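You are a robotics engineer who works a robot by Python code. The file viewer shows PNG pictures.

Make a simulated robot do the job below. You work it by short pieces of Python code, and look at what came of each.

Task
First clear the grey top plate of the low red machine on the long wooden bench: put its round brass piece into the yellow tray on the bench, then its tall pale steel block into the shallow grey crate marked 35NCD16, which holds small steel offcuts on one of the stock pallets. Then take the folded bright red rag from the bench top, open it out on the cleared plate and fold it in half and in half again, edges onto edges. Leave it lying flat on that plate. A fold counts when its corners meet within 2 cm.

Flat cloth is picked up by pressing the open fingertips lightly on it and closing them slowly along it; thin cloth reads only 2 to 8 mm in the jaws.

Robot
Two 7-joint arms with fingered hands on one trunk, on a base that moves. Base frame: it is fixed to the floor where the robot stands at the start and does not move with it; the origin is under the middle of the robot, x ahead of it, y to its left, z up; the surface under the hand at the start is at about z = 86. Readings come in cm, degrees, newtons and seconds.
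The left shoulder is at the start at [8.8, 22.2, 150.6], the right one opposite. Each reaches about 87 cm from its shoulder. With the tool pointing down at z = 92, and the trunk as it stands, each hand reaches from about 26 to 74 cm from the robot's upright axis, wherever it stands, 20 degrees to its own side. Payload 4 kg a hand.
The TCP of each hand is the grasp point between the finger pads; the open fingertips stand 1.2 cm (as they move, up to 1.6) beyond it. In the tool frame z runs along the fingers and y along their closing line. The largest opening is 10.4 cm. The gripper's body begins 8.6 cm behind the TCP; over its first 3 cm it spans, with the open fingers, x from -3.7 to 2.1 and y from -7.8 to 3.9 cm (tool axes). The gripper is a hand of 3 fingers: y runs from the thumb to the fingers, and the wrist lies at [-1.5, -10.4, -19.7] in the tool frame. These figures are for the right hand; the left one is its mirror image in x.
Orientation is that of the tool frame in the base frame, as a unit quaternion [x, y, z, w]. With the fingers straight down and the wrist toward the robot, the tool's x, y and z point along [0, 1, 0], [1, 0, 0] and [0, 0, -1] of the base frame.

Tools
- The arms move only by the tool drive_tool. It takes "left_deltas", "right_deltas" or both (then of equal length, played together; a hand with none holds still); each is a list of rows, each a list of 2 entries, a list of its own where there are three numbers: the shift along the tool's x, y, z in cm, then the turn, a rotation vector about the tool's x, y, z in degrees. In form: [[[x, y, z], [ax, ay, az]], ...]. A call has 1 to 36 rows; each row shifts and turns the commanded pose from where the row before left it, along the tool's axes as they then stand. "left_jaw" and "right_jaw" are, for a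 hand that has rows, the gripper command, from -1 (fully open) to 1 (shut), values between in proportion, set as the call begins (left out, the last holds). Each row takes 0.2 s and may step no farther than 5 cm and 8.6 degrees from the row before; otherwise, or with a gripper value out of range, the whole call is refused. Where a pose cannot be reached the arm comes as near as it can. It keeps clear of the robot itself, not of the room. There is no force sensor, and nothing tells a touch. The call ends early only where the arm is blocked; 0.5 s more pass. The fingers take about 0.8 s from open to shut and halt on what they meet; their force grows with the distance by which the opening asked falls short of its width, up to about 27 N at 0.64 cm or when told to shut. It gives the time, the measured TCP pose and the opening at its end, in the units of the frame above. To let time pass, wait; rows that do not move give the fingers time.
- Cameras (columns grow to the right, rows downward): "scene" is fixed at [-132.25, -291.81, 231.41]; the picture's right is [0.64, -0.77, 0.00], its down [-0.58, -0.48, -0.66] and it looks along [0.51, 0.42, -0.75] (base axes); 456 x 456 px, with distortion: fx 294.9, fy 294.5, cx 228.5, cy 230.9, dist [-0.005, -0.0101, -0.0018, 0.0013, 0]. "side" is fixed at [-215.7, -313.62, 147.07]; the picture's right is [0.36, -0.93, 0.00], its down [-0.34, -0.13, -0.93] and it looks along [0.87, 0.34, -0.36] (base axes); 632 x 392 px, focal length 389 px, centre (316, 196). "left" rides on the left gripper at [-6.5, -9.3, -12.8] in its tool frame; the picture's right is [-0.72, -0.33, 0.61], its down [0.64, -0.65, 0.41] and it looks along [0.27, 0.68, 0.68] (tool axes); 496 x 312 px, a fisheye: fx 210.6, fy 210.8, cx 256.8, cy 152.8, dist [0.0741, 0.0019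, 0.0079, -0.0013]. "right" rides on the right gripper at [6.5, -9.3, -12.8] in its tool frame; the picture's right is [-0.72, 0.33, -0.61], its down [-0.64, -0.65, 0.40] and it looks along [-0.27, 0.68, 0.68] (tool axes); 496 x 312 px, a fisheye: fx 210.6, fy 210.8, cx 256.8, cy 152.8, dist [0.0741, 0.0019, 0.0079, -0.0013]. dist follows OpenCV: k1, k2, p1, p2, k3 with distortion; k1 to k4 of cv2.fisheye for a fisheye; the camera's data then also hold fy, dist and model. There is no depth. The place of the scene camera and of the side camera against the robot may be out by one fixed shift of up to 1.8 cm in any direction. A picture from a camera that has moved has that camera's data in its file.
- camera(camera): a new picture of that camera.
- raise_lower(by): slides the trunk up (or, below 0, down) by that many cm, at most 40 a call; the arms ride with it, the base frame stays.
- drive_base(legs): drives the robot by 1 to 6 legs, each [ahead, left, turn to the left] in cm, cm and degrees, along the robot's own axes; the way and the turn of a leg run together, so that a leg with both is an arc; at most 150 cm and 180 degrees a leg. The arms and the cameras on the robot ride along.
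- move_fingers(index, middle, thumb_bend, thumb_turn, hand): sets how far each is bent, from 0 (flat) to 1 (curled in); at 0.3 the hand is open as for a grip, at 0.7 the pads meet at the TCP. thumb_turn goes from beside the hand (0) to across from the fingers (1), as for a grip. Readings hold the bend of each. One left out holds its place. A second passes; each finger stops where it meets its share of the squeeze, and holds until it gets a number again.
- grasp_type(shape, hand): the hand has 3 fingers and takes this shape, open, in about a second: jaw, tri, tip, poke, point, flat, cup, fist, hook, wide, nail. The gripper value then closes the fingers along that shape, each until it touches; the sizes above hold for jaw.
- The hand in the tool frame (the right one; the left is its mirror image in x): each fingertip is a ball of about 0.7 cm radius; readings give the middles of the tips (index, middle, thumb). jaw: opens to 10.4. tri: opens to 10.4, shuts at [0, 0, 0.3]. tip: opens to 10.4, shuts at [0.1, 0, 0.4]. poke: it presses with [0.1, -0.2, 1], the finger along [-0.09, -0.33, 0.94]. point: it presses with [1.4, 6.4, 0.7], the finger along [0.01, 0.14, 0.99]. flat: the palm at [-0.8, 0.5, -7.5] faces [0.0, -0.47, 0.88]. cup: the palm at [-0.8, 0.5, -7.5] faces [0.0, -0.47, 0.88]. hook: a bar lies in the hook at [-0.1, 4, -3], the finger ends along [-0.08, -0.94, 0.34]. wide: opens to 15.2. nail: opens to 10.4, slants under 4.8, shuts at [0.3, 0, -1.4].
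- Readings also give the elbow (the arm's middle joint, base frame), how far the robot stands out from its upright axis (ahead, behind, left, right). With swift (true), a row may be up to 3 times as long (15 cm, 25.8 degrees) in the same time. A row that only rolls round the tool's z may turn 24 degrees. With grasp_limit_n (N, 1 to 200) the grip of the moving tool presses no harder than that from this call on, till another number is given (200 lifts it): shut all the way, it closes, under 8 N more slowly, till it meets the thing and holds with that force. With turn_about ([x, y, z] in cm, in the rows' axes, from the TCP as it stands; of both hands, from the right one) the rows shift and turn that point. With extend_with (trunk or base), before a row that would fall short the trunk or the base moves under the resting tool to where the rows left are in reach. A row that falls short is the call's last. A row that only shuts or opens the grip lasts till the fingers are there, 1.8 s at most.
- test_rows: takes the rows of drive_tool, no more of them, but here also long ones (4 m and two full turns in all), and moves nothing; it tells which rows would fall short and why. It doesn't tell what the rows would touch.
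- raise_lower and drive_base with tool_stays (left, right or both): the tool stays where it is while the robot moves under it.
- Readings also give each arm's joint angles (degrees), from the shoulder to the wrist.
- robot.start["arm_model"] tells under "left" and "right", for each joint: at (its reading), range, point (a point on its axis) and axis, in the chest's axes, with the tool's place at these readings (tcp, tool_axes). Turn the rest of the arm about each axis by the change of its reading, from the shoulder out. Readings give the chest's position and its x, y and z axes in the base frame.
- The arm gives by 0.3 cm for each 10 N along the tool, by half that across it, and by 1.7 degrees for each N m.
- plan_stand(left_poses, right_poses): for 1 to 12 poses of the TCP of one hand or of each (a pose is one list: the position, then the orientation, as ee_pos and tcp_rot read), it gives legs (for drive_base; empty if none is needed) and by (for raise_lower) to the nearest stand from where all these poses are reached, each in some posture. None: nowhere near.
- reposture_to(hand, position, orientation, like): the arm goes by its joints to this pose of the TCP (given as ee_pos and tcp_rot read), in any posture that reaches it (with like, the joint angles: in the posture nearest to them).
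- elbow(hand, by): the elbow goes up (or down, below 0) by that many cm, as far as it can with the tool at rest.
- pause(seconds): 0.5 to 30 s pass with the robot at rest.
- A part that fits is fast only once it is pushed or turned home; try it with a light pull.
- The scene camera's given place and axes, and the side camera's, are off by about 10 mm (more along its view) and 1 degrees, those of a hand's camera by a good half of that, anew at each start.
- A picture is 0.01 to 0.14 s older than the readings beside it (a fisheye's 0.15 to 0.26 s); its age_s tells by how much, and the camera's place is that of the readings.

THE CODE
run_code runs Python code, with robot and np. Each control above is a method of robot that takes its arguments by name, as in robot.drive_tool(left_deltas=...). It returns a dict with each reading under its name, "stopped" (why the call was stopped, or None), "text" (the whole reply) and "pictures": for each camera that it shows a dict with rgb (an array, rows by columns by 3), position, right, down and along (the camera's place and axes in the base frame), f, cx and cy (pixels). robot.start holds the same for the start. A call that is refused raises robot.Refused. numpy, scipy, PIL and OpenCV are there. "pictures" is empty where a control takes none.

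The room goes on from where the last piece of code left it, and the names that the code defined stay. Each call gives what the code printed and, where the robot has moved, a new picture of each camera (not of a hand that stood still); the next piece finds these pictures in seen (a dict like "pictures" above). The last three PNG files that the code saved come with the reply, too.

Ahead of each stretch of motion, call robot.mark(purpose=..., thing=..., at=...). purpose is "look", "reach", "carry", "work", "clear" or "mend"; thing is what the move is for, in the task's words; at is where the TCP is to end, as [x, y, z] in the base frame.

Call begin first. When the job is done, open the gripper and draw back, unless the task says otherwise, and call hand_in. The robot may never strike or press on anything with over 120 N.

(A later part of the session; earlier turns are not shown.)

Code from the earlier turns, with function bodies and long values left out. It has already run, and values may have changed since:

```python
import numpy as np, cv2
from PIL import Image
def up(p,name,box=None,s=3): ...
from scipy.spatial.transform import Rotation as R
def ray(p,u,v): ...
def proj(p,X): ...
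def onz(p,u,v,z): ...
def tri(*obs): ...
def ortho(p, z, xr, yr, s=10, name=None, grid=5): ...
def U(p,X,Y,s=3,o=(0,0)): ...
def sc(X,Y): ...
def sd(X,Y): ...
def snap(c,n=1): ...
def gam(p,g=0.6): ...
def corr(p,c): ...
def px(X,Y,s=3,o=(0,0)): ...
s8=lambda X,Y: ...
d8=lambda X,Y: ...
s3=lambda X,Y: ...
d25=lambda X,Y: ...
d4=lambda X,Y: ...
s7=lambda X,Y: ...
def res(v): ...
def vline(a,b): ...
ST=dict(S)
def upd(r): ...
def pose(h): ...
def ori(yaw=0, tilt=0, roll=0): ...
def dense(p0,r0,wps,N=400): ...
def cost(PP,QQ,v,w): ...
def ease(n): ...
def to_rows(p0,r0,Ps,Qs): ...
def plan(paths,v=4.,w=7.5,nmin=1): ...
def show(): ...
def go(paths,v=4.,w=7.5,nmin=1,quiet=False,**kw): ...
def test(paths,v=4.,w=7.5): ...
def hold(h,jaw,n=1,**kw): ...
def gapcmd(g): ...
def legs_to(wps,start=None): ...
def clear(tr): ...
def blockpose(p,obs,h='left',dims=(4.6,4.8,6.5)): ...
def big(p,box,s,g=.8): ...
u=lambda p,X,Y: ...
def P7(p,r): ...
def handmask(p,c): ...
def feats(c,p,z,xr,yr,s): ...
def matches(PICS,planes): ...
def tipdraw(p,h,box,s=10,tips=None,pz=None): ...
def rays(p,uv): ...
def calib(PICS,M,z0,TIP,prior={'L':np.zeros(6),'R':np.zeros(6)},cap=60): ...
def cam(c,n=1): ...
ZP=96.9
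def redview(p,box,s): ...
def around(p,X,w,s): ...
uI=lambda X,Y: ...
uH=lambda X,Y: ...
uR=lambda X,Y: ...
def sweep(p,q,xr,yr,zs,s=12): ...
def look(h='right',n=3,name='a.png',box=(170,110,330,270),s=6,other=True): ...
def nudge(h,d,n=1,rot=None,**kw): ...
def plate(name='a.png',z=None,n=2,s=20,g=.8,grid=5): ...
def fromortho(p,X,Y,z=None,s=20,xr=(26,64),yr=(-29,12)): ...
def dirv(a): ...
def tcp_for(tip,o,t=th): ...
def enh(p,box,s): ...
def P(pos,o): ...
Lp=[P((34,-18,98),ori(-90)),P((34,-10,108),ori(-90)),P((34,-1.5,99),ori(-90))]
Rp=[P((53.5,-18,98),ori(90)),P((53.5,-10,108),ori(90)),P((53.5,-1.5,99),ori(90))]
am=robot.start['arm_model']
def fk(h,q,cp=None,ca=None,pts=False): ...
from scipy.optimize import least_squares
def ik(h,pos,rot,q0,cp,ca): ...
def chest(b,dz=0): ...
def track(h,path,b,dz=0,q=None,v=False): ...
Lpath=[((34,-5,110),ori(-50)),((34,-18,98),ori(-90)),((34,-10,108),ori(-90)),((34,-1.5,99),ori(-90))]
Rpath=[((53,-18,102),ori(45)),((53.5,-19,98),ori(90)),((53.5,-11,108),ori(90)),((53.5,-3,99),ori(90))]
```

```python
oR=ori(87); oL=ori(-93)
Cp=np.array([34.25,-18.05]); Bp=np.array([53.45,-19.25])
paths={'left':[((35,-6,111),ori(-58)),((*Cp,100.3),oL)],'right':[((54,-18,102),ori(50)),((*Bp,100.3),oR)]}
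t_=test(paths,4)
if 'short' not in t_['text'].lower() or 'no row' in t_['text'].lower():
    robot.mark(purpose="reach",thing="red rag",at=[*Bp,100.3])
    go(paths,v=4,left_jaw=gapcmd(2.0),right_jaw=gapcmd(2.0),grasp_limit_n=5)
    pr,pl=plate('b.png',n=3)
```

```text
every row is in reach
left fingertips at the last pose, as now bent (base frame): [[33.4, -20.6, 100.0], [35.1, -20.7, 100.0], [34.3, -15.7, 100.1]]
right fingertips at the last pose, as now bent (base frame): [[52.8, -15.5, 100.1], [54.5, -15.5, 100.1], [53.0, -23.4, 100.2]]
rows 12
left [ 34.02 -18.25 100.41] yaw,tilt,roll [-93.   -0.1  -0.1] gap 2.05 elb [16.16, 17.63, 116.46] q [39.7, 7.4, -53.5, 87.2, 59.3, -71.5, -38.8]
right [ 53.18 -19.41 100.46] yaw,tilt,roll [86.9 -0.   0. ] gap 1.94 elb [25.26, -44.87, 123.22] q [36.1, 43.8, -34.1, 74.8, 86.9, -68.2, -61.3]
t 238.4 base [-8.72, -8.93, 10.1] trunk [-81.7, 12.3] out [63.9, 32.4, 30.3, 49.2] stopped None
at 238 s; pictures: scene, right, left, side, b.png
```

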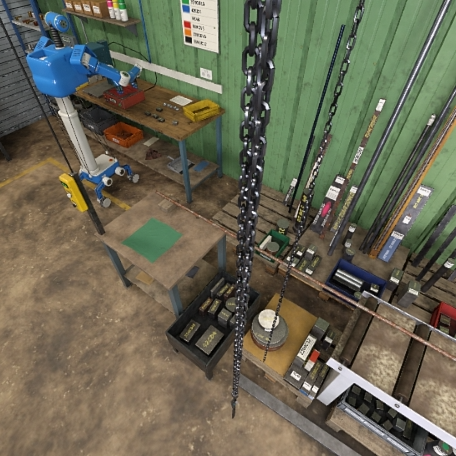

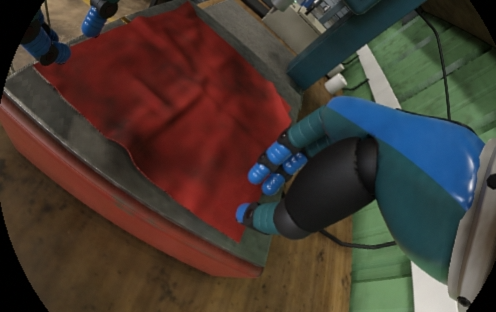

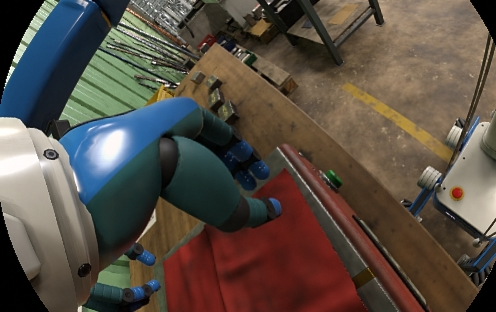

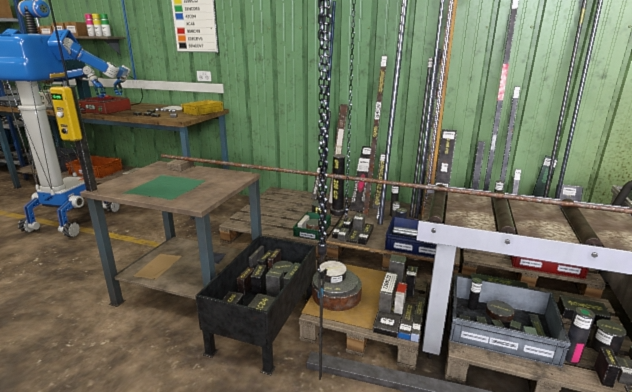

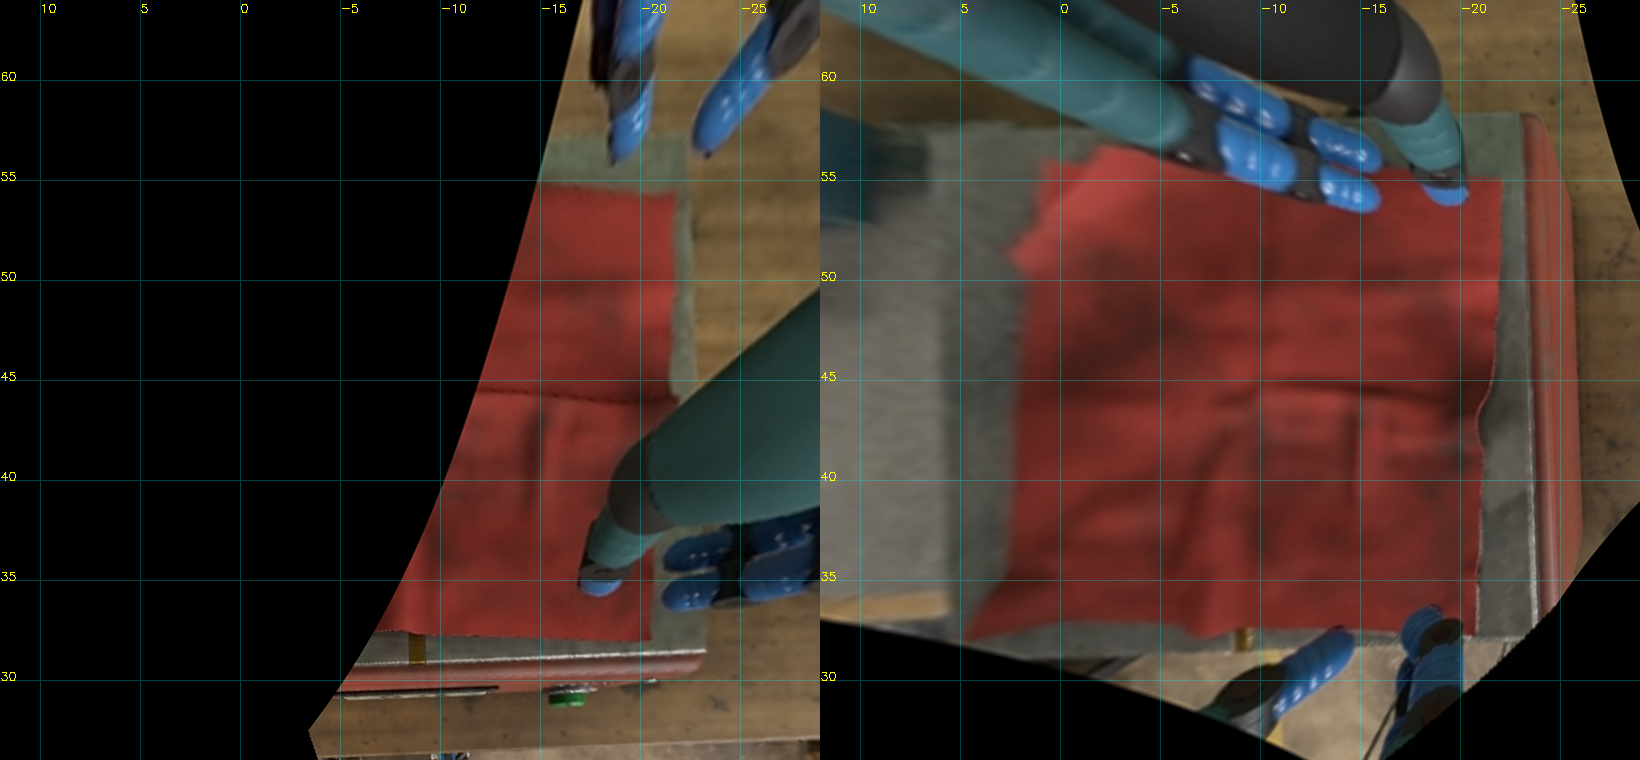

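```python
Cp=np.array([33.95,-18.0]); Bp=np.array([53.35,-19.35])
robot.mark(purpose="reach",thing="red rag",at=[*Bp,97.9])
go({'left':[((*Cp,97.82),oL)],'right':[((*Bp,97.82),oR)]},v=1.0)
Z=[[[0,0,0],[0,0,0]]]
r=upd(robot.drive_tool(left_deltas=Z,right_deltas=Z,left_jaw=1,right_jaw=1,grasp_limit_n=5)); show()
pr,pl=cam('right',1),cam('left',1)
def two(pr,pl,name='b.png',z=None,s=20,xr=(26,64),yr=(-29,12)):
    z=z or ZP+.3
    Image.fromarray(np.hstack([ortho(gam(pl,.8),z,xr,yr,s,None,5),ortho(gam(pr,.8),z,xr,yr,s,None,5)])).save(name)
two(pr,pl)
a=redview(pl,(190,120,330,260),6); b=redview(pr,(180,120,320,260),6)
Image.fromarray(np.hstack([np.array(a),np.array(b)])).save('a.png')
```

```text
rows 4
left [ 33.95 -17.85  98.08] yaw,tilt,roll [-92.9  -0.    0.2] gap 2.05 elb [15.64, 17.46, 116.04] q [38.1, 7.4, -54.4, 84.7, 59.1, -68.9, -41.7]
right [ 53.27 -19.47  98.08] yaw,tilt,roll [86.8  0.  -0.1] gap 1.94 elb [25.43, -43.92, 122.19] q [35.7, 41.6, -34.6, 70.5, 86.6, -66.7, -64.8]
t 239.7 base [-8.71, -8.93, 10.1] trunk [-81.7, 12.3] out [63.9, 32.4, 30.3, 48.1] stopped None
left [ 33.92 -17.84  98.08] yaw,tilt,roll [-92.9  -0.    0.2] gap 0.66 elb [15.64, 17.46, 116.04] q [38.1, 7.4, -54.4, 84.8, 59.1, -68.9, -41.7]
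right [ 53.28 -19.47  98.09] yaw,tilt,roll [86.8  0.  -0.1] gap 0.21 elb [25.61, -43.64, 122.31] q [35.8, 41.6, -34.6, 70.4, 86.6, -66.7, -64.8]
t 240.5 base [-8.72, -8.93, 10.1] trunk [-81.7, 12.3] out [63.9, 32.4, 30.3, 48.1] stopped None
at 241 s; pictures: scene, right, left, side, b.png, a.png
```

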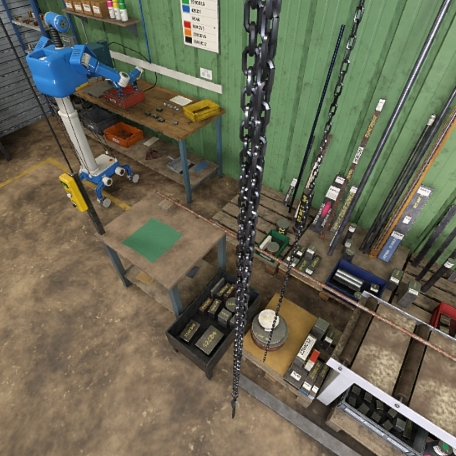

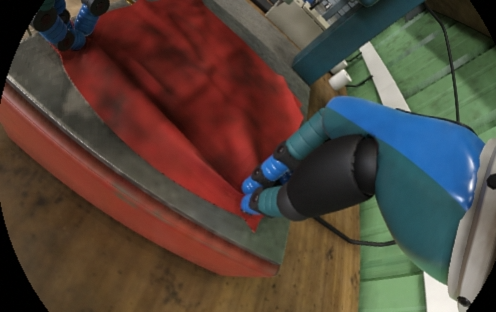

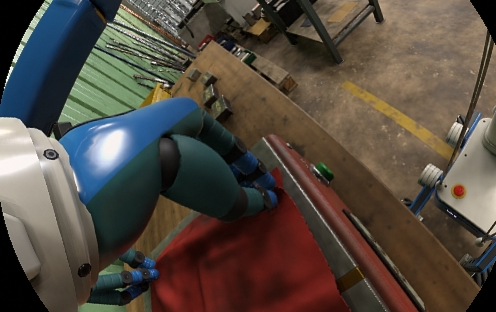

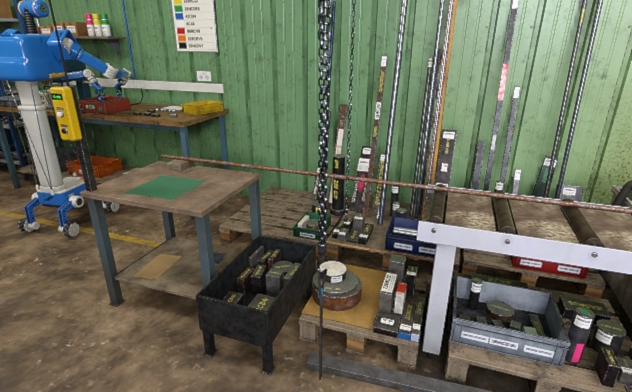

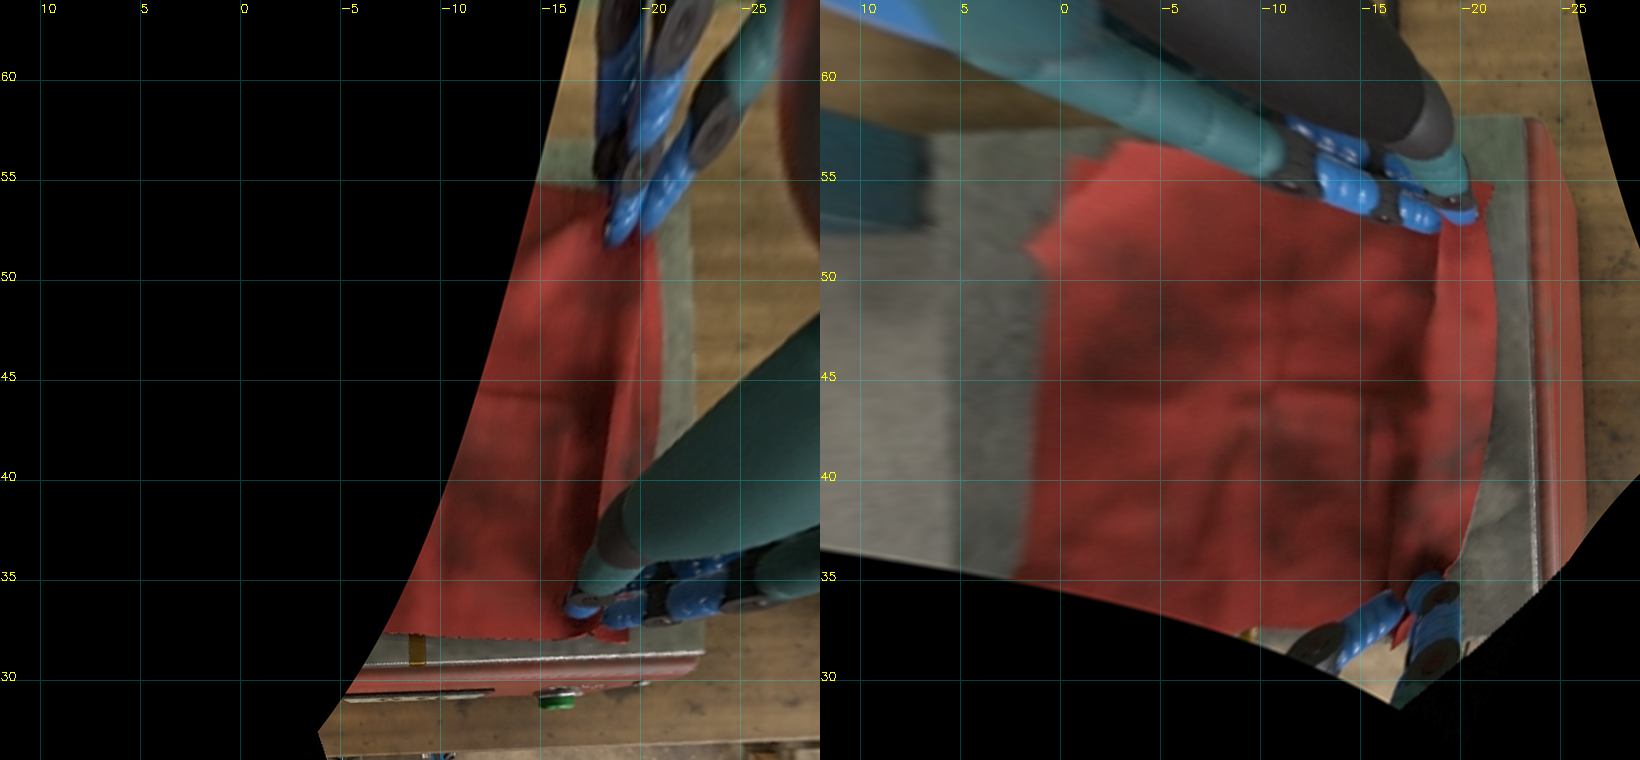

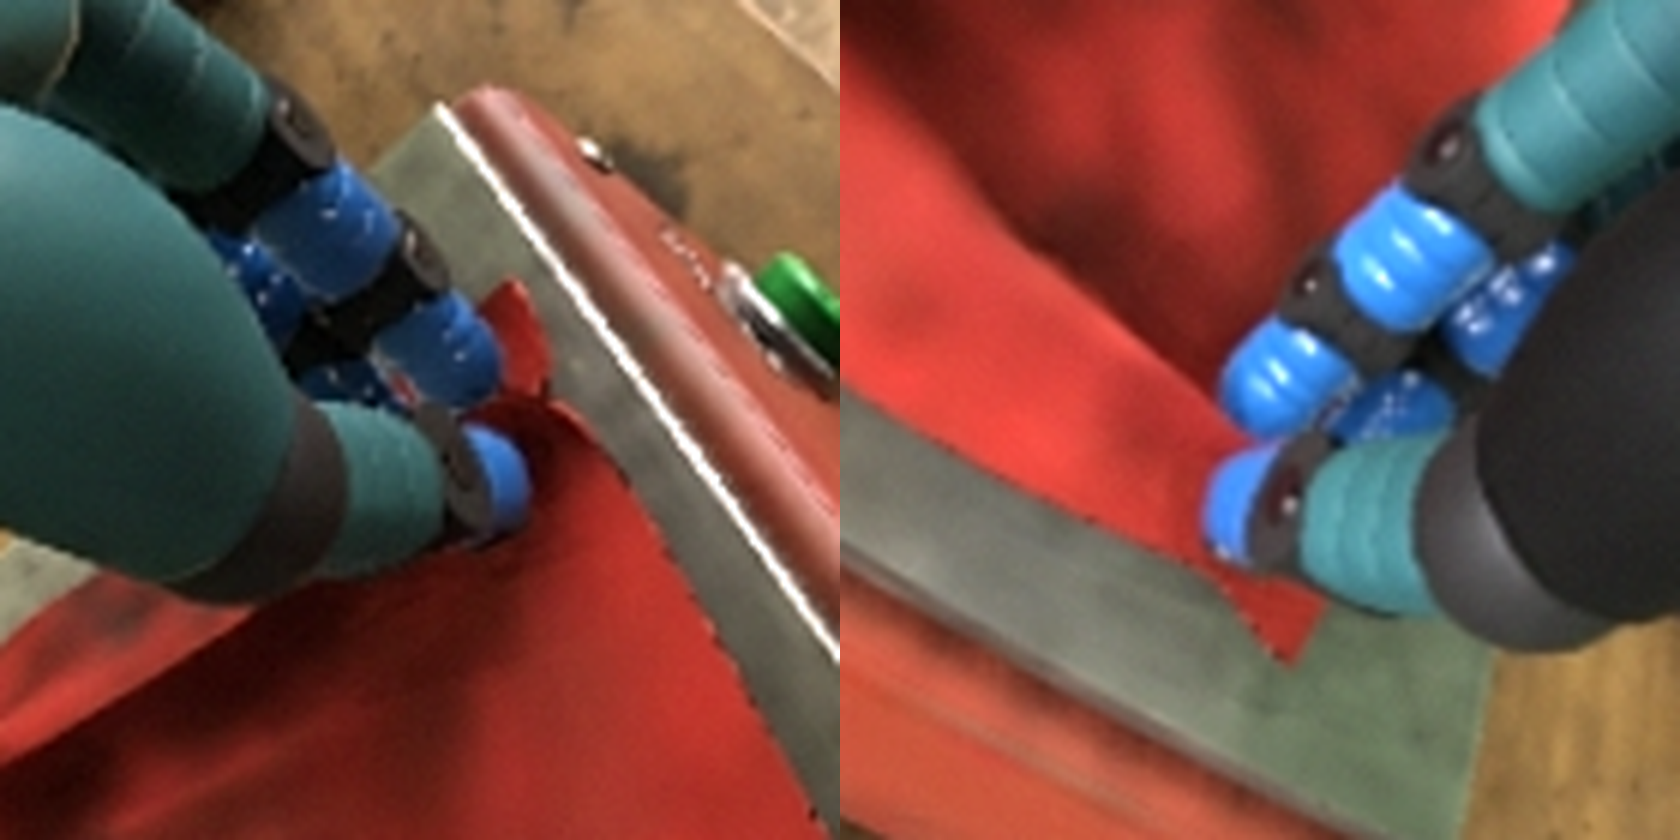

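```python
L0=np.array([33.92,-17.85]); R0=np.array([53.3,-19.45]); L1=np.array([34.35,-2.6]); R1=np.array([53.75,-3.8])
def arc(a,b,angs,z0=98.0,H=7.0,z1=None):
    out=[]
    for t in angs:
        f=(1-np.cos(np.radians(t)))/2; xy=a+(b-a)*f
        out.append((*xy,z0+H*np.sin(np.radians(t))))
    return out
def arc2(a,b):
    fs=[0.0,0.06,0.17,0.32,0.5,0.66,0.80,0.90]; zs=[99.0,100.9,102.8,104.3,105.0,104.6,103.4,101.8]
    return [(*(a+(b-a)*f),z) for f,z in zip(fs,zs)]
paths={'left':[(p,oL) for p in arc2(L0,L1)],'right':[(p,oR) for p in arc2(R0,R1)]}
robot.mark(purpose="work",thing="red rag",at=[*R1,99.8])
go(paths,v=2.2)
pr,pl=cam('right',1),cam('left',1)
two(pr,pl)
Image.fromarray(np.hstack([np.array(redview(pl,(150,60,450,312),3)),np.array(redview(pr,(60,30,360,282),3))])).save('a.png')
```

```text
rows 10
left [ 34.43  -4.15 101.48] yaw,tilt,roll [-92.9  -0.    0.1] gap 0.01 elb [12.68, 27.53, 116.8] q [33.7, 25.5, -45.3, 99.6, 69.4, -76.0, -47.4]
right [ 53.93  -5.21 101.6 ] yaw,tilt,roll [87.3  0.  -0.1] gap 0.0 elb [29.41, -35.54, 122.74] q [46.3, 29.4, -40.0, 67.9, 78.3, -65.5, -50.9]
t 244.6 base [-8.72, -8.93, 10.1] trunk [-81.7, 12.3] out [67.6, 32.3, 39.8, 41.1] stopped None
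at 245 s; pictures: scene, right, left, side, b.png, a.png
```

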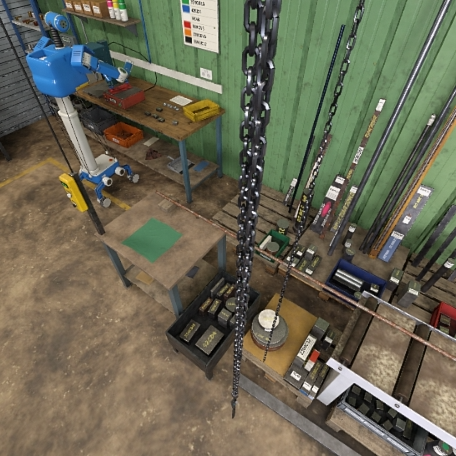

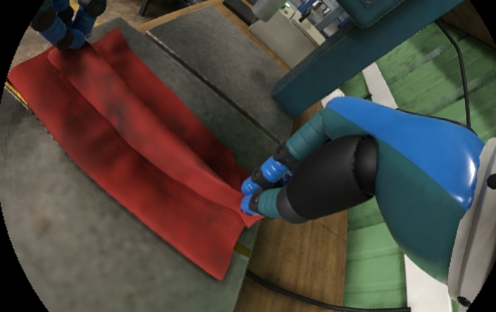

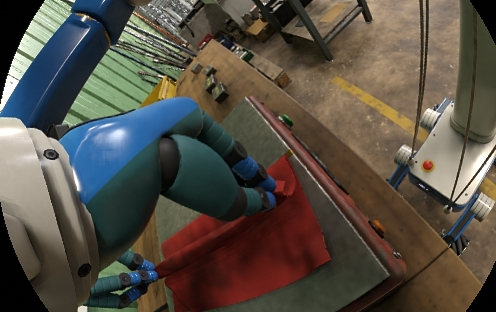

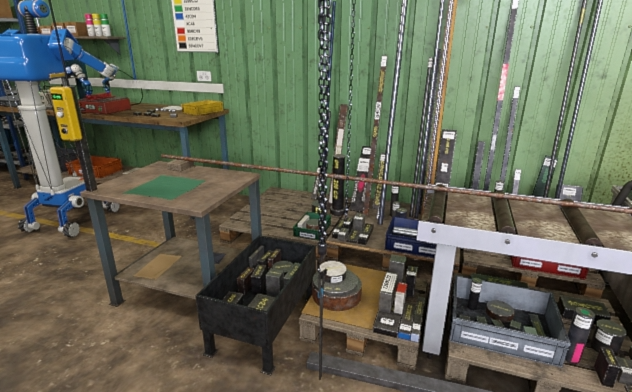

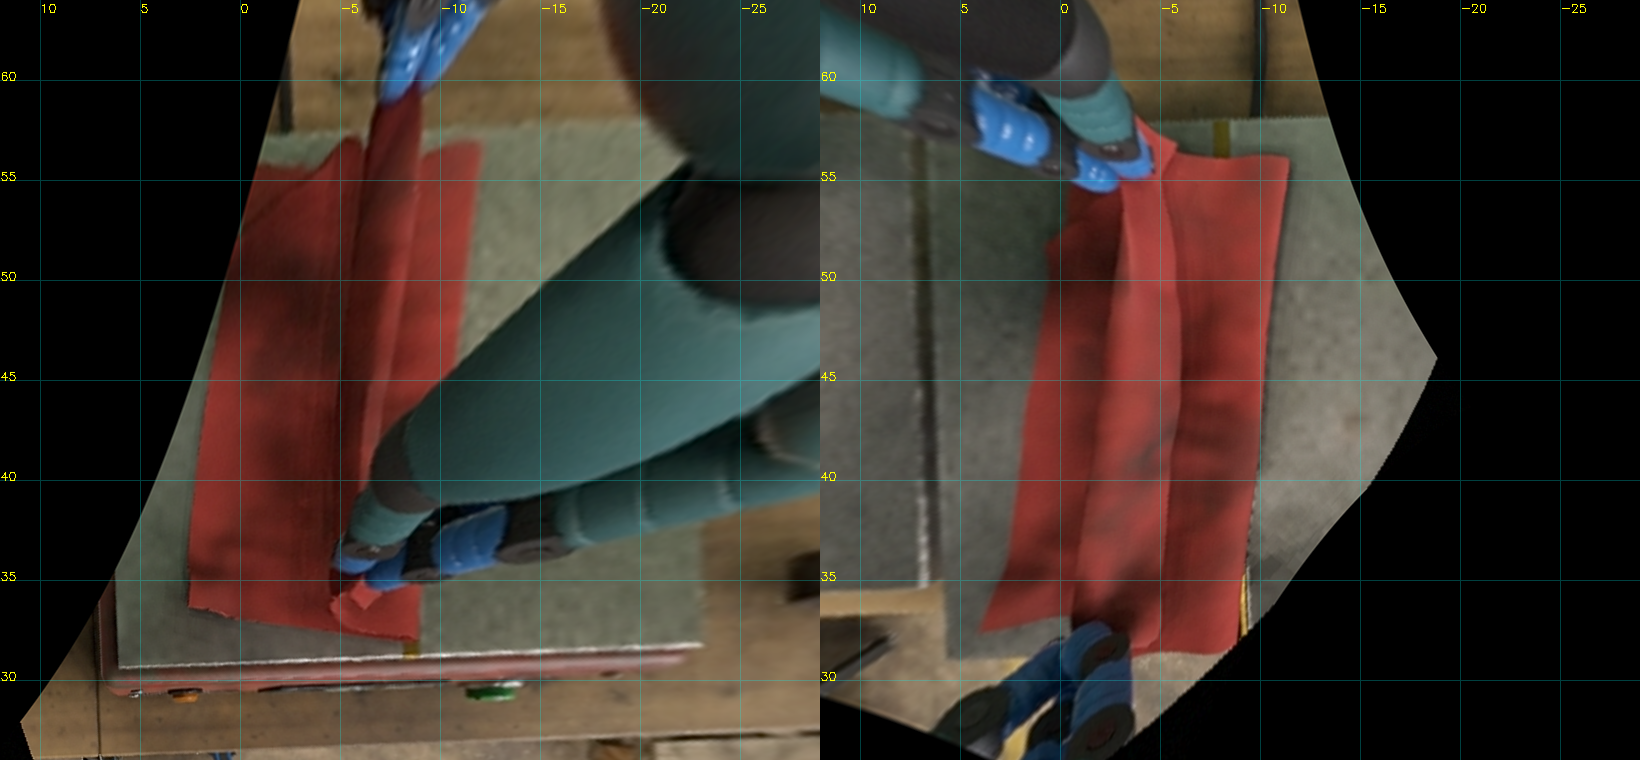

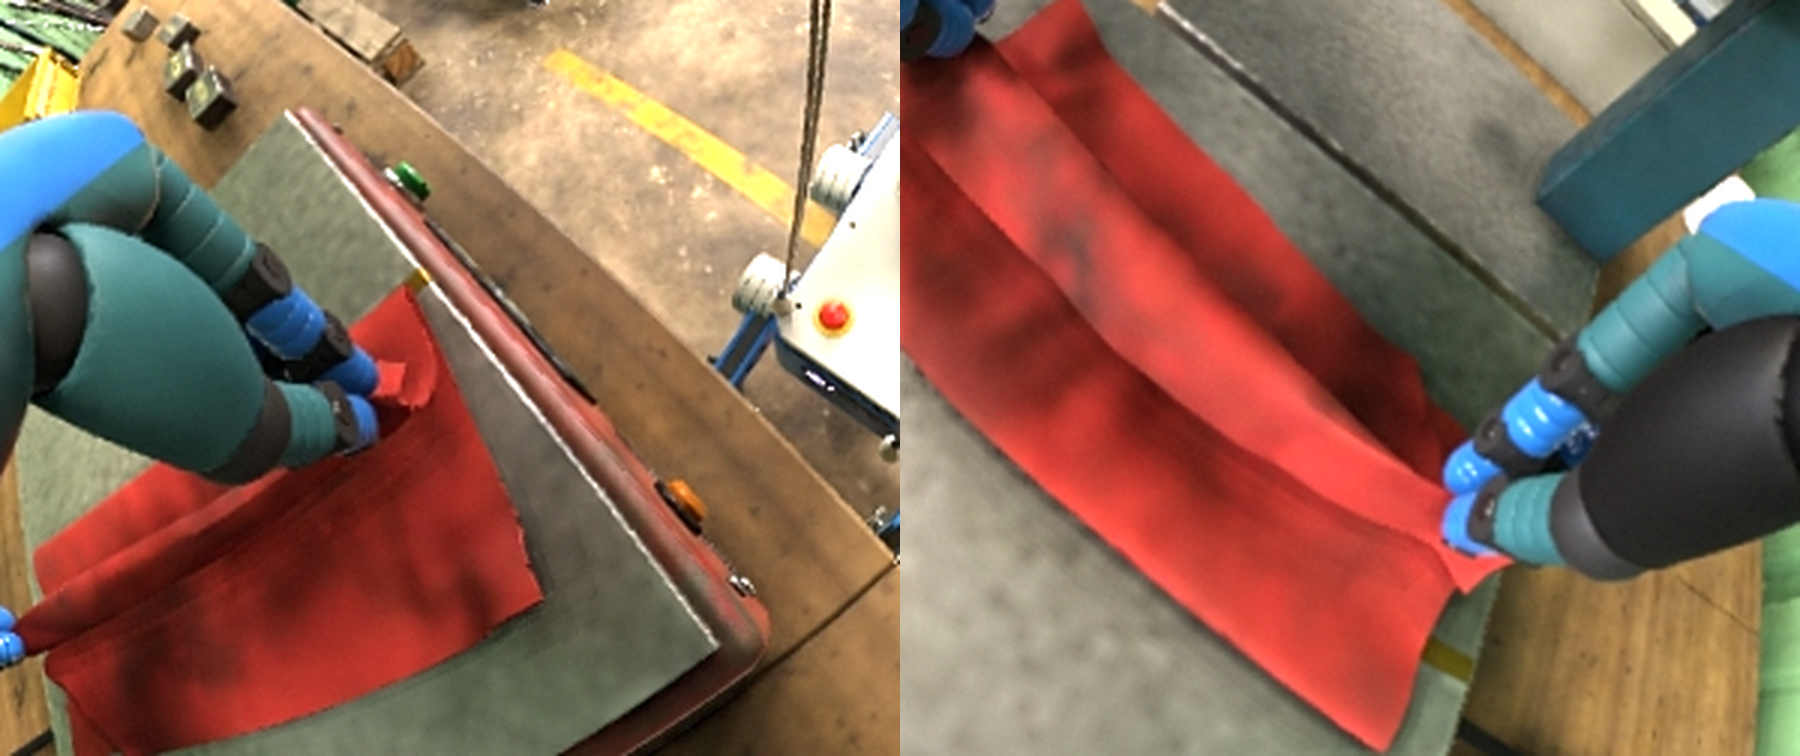

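```python
L1=np.array([34.75,-1.7]); R1=np.array([54.1,-3.85]); oL2=ori(-96); oR2=ori(84)
robot.mark(purpose="work",thing="red rag",at=[*R1,99.7])
go({'left':[((*L1,99.6),oL2)],'right':[((*R1,99.8),oR2)]},v=1.6)
pr0,pl0=cam('right',1),cam('left',1)
robot.mark(purpose="clear",thing="red rag",at=[R1[0],R1[1]+2.5,104])
r=upd(robot.drive_tool(left_deltas=Z,right_deltas=Z,left_jaw=gapcmd(3.0),right_jaw=gapcmd(3.0)))
go({'left':[((L1[0],L1[1]+1.0,101.2),oL2),((L1[0],L1[1]+2.5,104),oL2)],'right':[((R1[0],R1[1]+1.0,101.4),oR2),((R1[0],R1[1]+2.5,104),oR2)]},v=1.8)
pr,pl=cam('right',2),cam('left',2)
two(pr0,pl0,'c.png'); two(pr,pl)
Image.fromarray(np.hstack([np.array(redview(pl,(150,60,450,312),3)),np.array(redview(pr,(20,60,320,312),3))])).save('a.png')
```

```text
rows 2
left [34.79 -1.71 99.5 ] yaw,tilt,roll [-96.1   0.1   0.1] gap 0.01 elb [12.09, 28.51, 116.95] q [33.1, 27.3, -45.0, 96.3, 72.6, -76.1, -55.1]
right [54.14 -3.72 99.75] yaw,tilt,roll [84.  -0.1  0.1] gap 0.0 elb [29.44, -34.65, 122.4] q [46.7, 27.7, -42.5, 65.6, 77.2, -61.4, -48.0]
t 246.1 base [-8.72, -8.93, 10.1] trunk [-81.7, 12.3] out [67.6, 32.3, 41.0, 40.1] stopped None
rows 4
left [ 34.7    0.76 104.26] yaw,tilt,roll [-96.1   0.1   0.1] gap 3.11 elb [12.42, 30.79, 118.57] q [34.6, 31.6, -41.0, 101.8, 76.8, -80.4, -52.5]
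right [ 53.87  -1.36 104.05] yaw,tilt,roll [84.  -0.1 -0. ] gap 3.0 elb [30.61, -33.94, 124.24] q [50.0, 27.5, -42.3, 69.2, 75.8, -64.3, -41.6]
t 248.5 base [-8.72, -8.93, 10.1] trunk [-81.7, 12.3] out [68.0, 32.3, 43.2, 39.5] stopped None
at 249 s; pictures: scene, right, left, side, c.png, b.png, a.png
```

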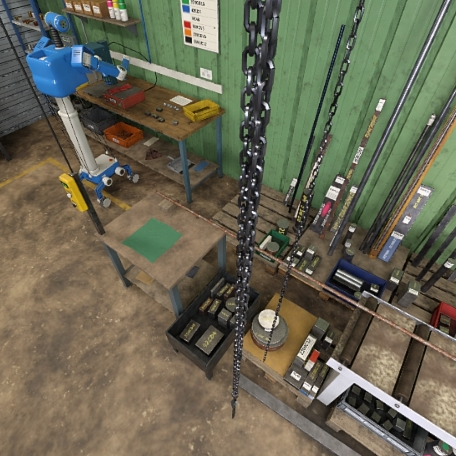

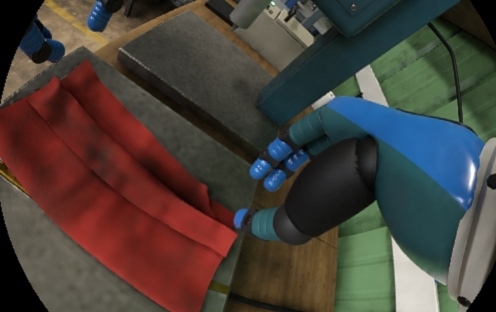

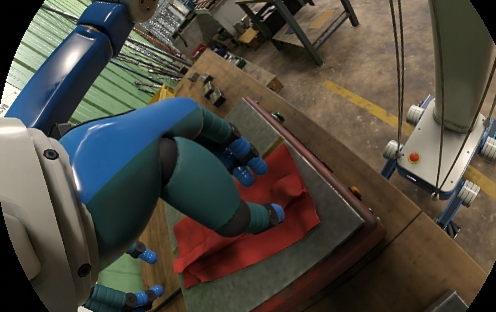

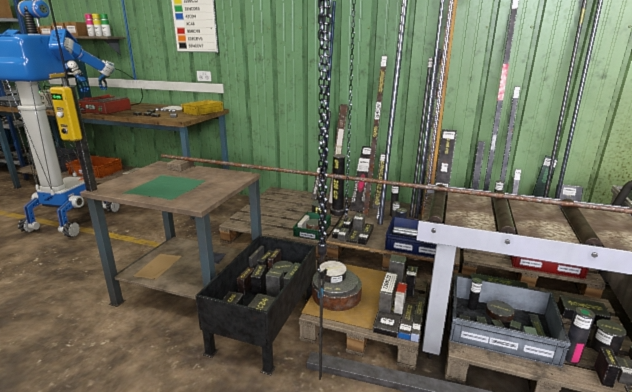

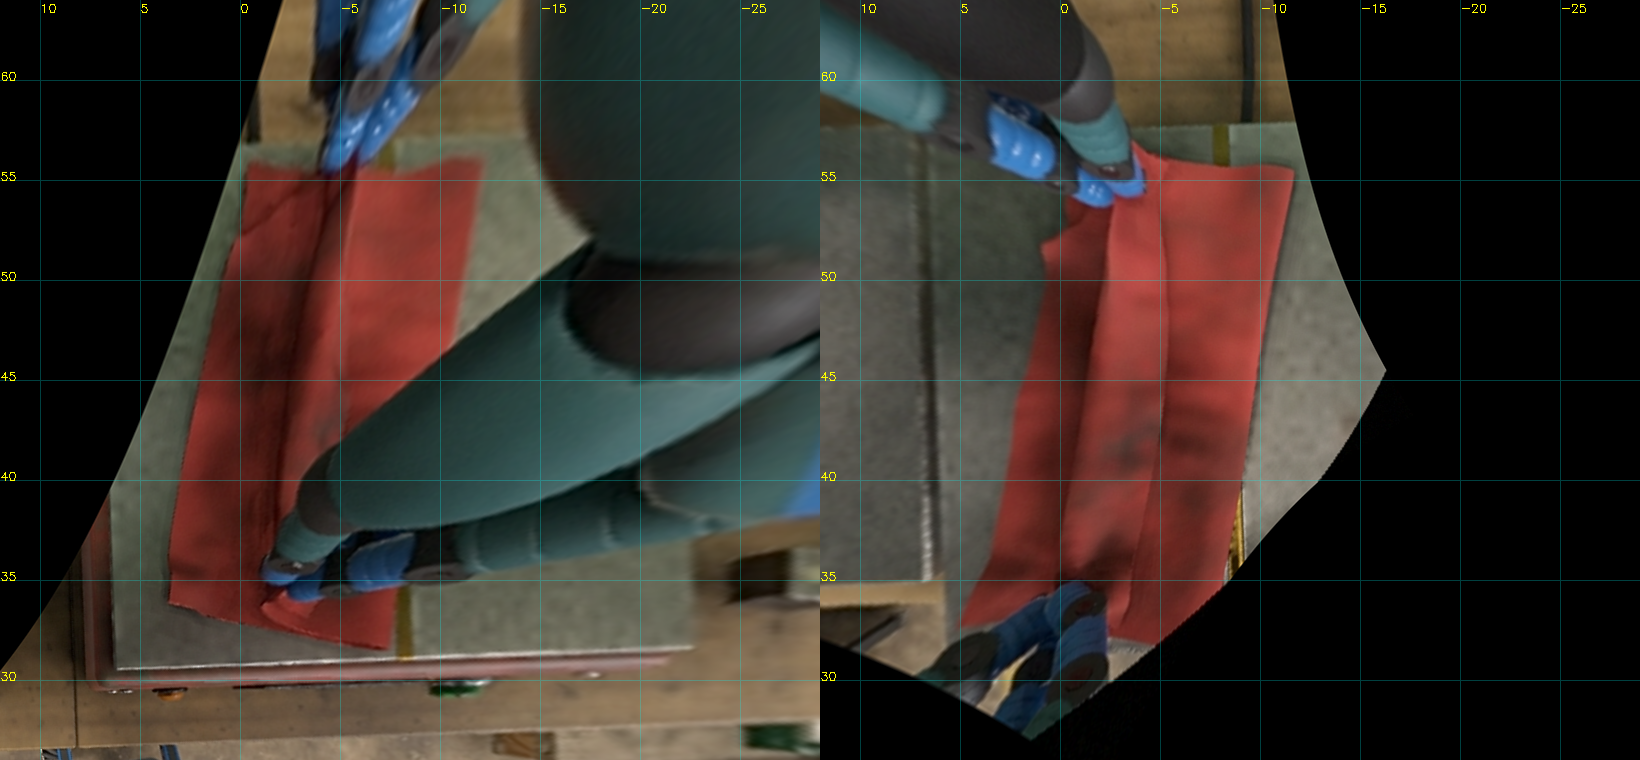

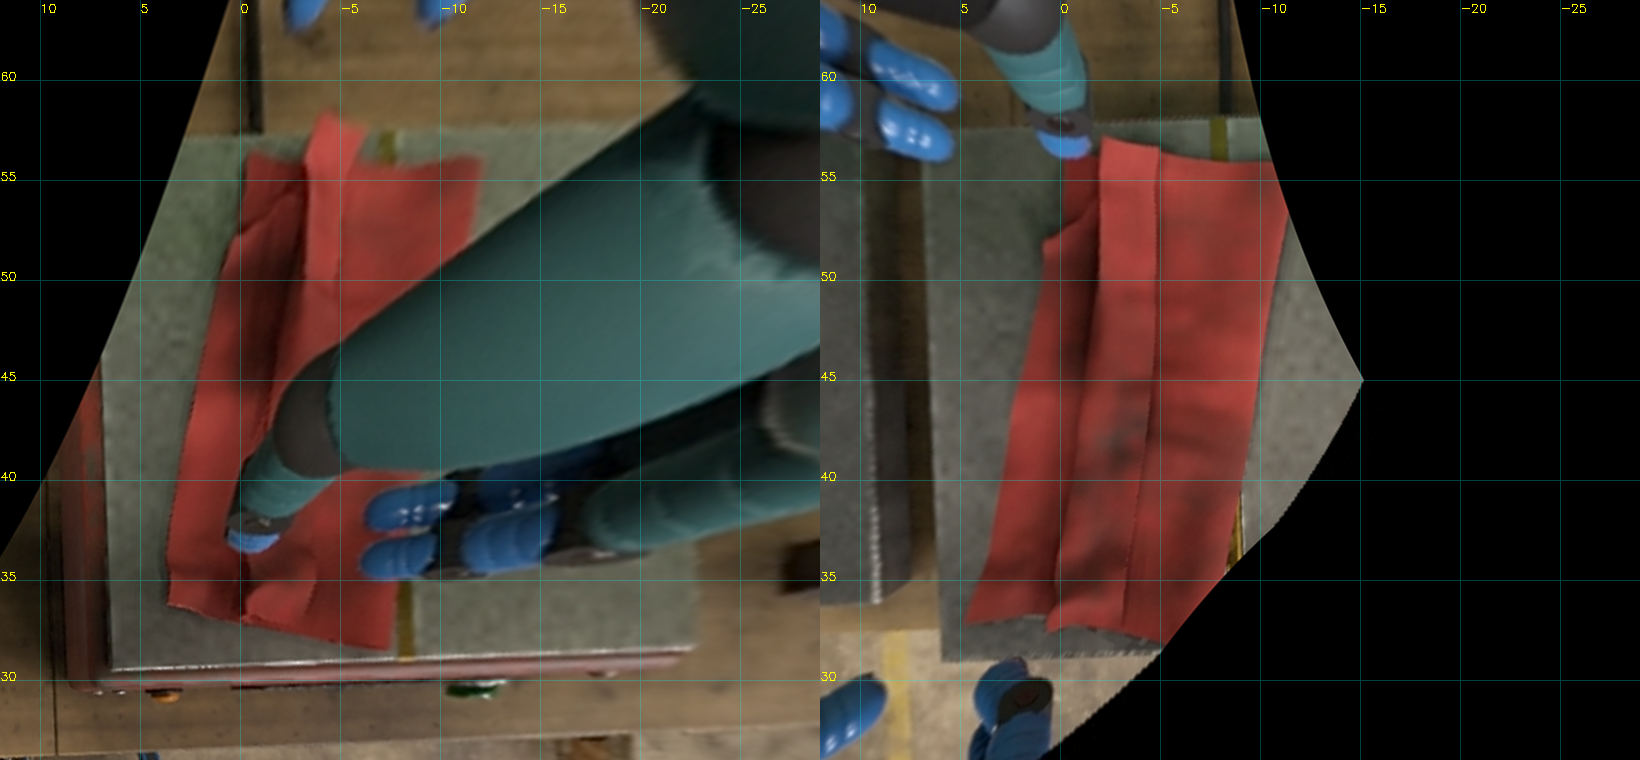

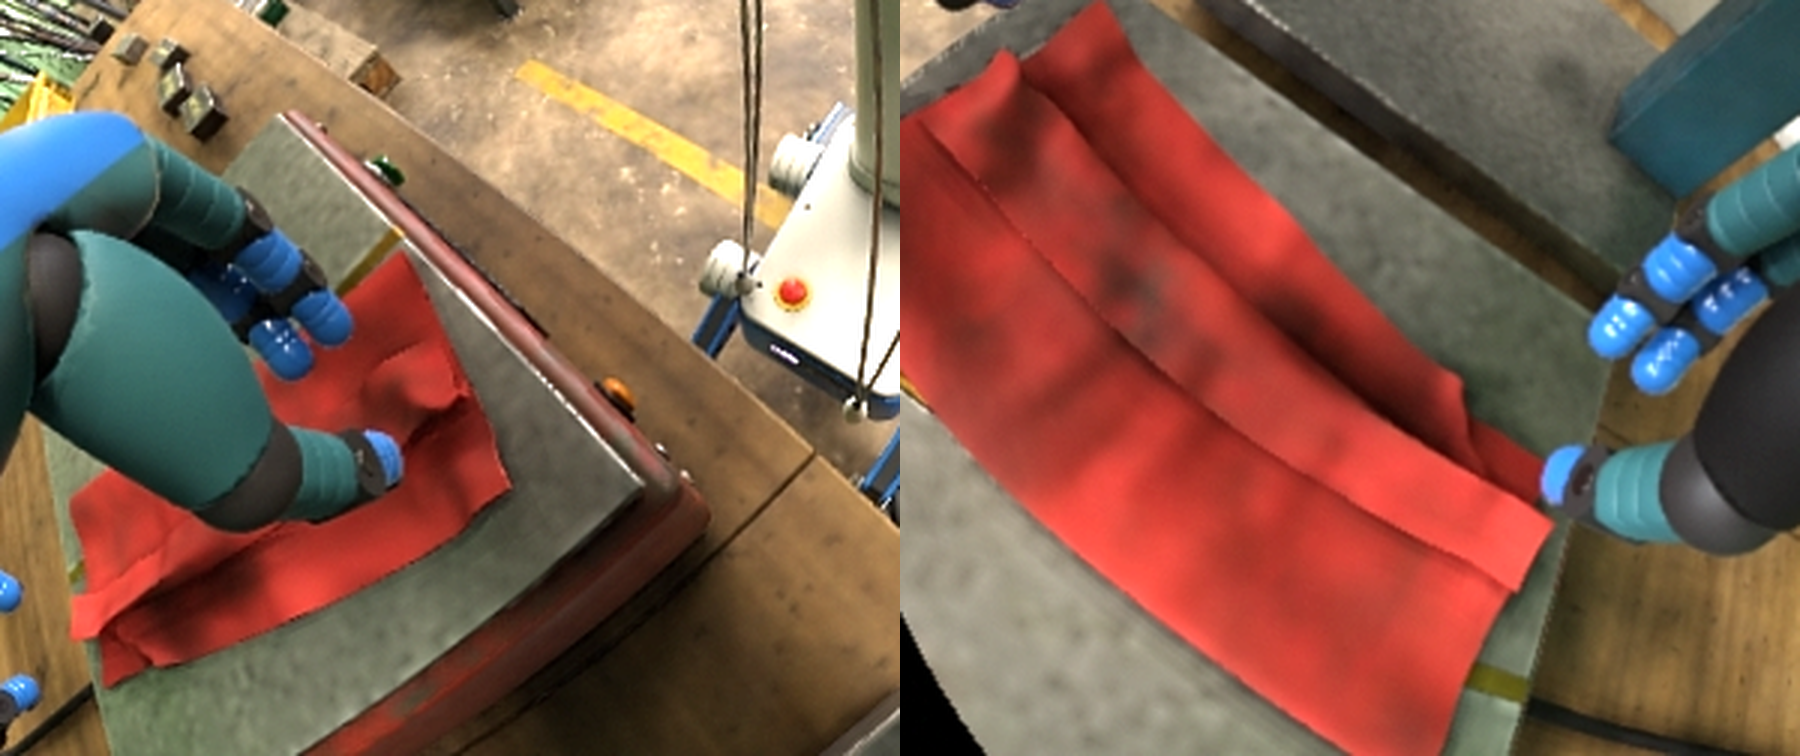

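```python
oL3=ori(-99,-2); oR3=ori(81,2)
Lq=np.array([35.6,-4.25]); Rq=np.array([50.0,-5.65])
paths={'left':[((*Lq,100.6),oL3),((*Lq,99.3),oL3),((*Lq,98.0),oL3)],'right':[((*Rq,100.6),oR3),((*Rq,99.3),oR3),((*Rq,98.0),oR3)]}
t_=test(paths,2.0)
if 'every row' in t_['text']:
    robot.mark(purpose="mend",thing="red rag",at=[*Rq,98.1])
    go(paths,v=2.0,left_jaw=gapcmd(2.05),right_jaw=gapcmd(2.05))
    pr,pl=cam('right',1),cam('left',1)
    two(pr,pl)
    Image.fromarray(np.hstack([np.array(redview(pl,(150,60,450,312),3)),np.array(redview(pr,(20,30,320,282),3))])).save('a.png')
```

```text
every row is in reach
left fingertips at the last pose, as now bent (base frame): [[34.7, -6.3, 97.3], [36.4, -6.5, 97.3], [36.0, -1.9, 97.6]]
right fingertips at the last pose, as now bent (base frame): [[49.8, -3.3, 97.6], [51.4, -3.6, 97.6], [49.6, -7.8, 97.5]]
rows 7
left [35.54 -4.32 98.1 ] yaw,tilt,roll [-99.2  -1.8  -0.1] gap 2.18 elb [13.9, 25.85, 117.43] q [36.6, 22.7, -48.4, 89.7, 71.5, -75.7, -57.3]
right [49.97 -5.54 98.26] yaw,tilt,roll [80.8  2.1 -0.1] gap 1.95 elb [25.97, -38.9, 119.96] q [37.6, 32.7, -41.8, 79.3, 72.8, -57.4, -40.6]
t 250.4 base [-8.71, -8.93, 10.1] trunk [-81.7, 12.3] out [62.6, 32.3, 38.1, 43.8] stopped None
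at 250 s; pictures: scene, right, left, side, b.png, a.png
```

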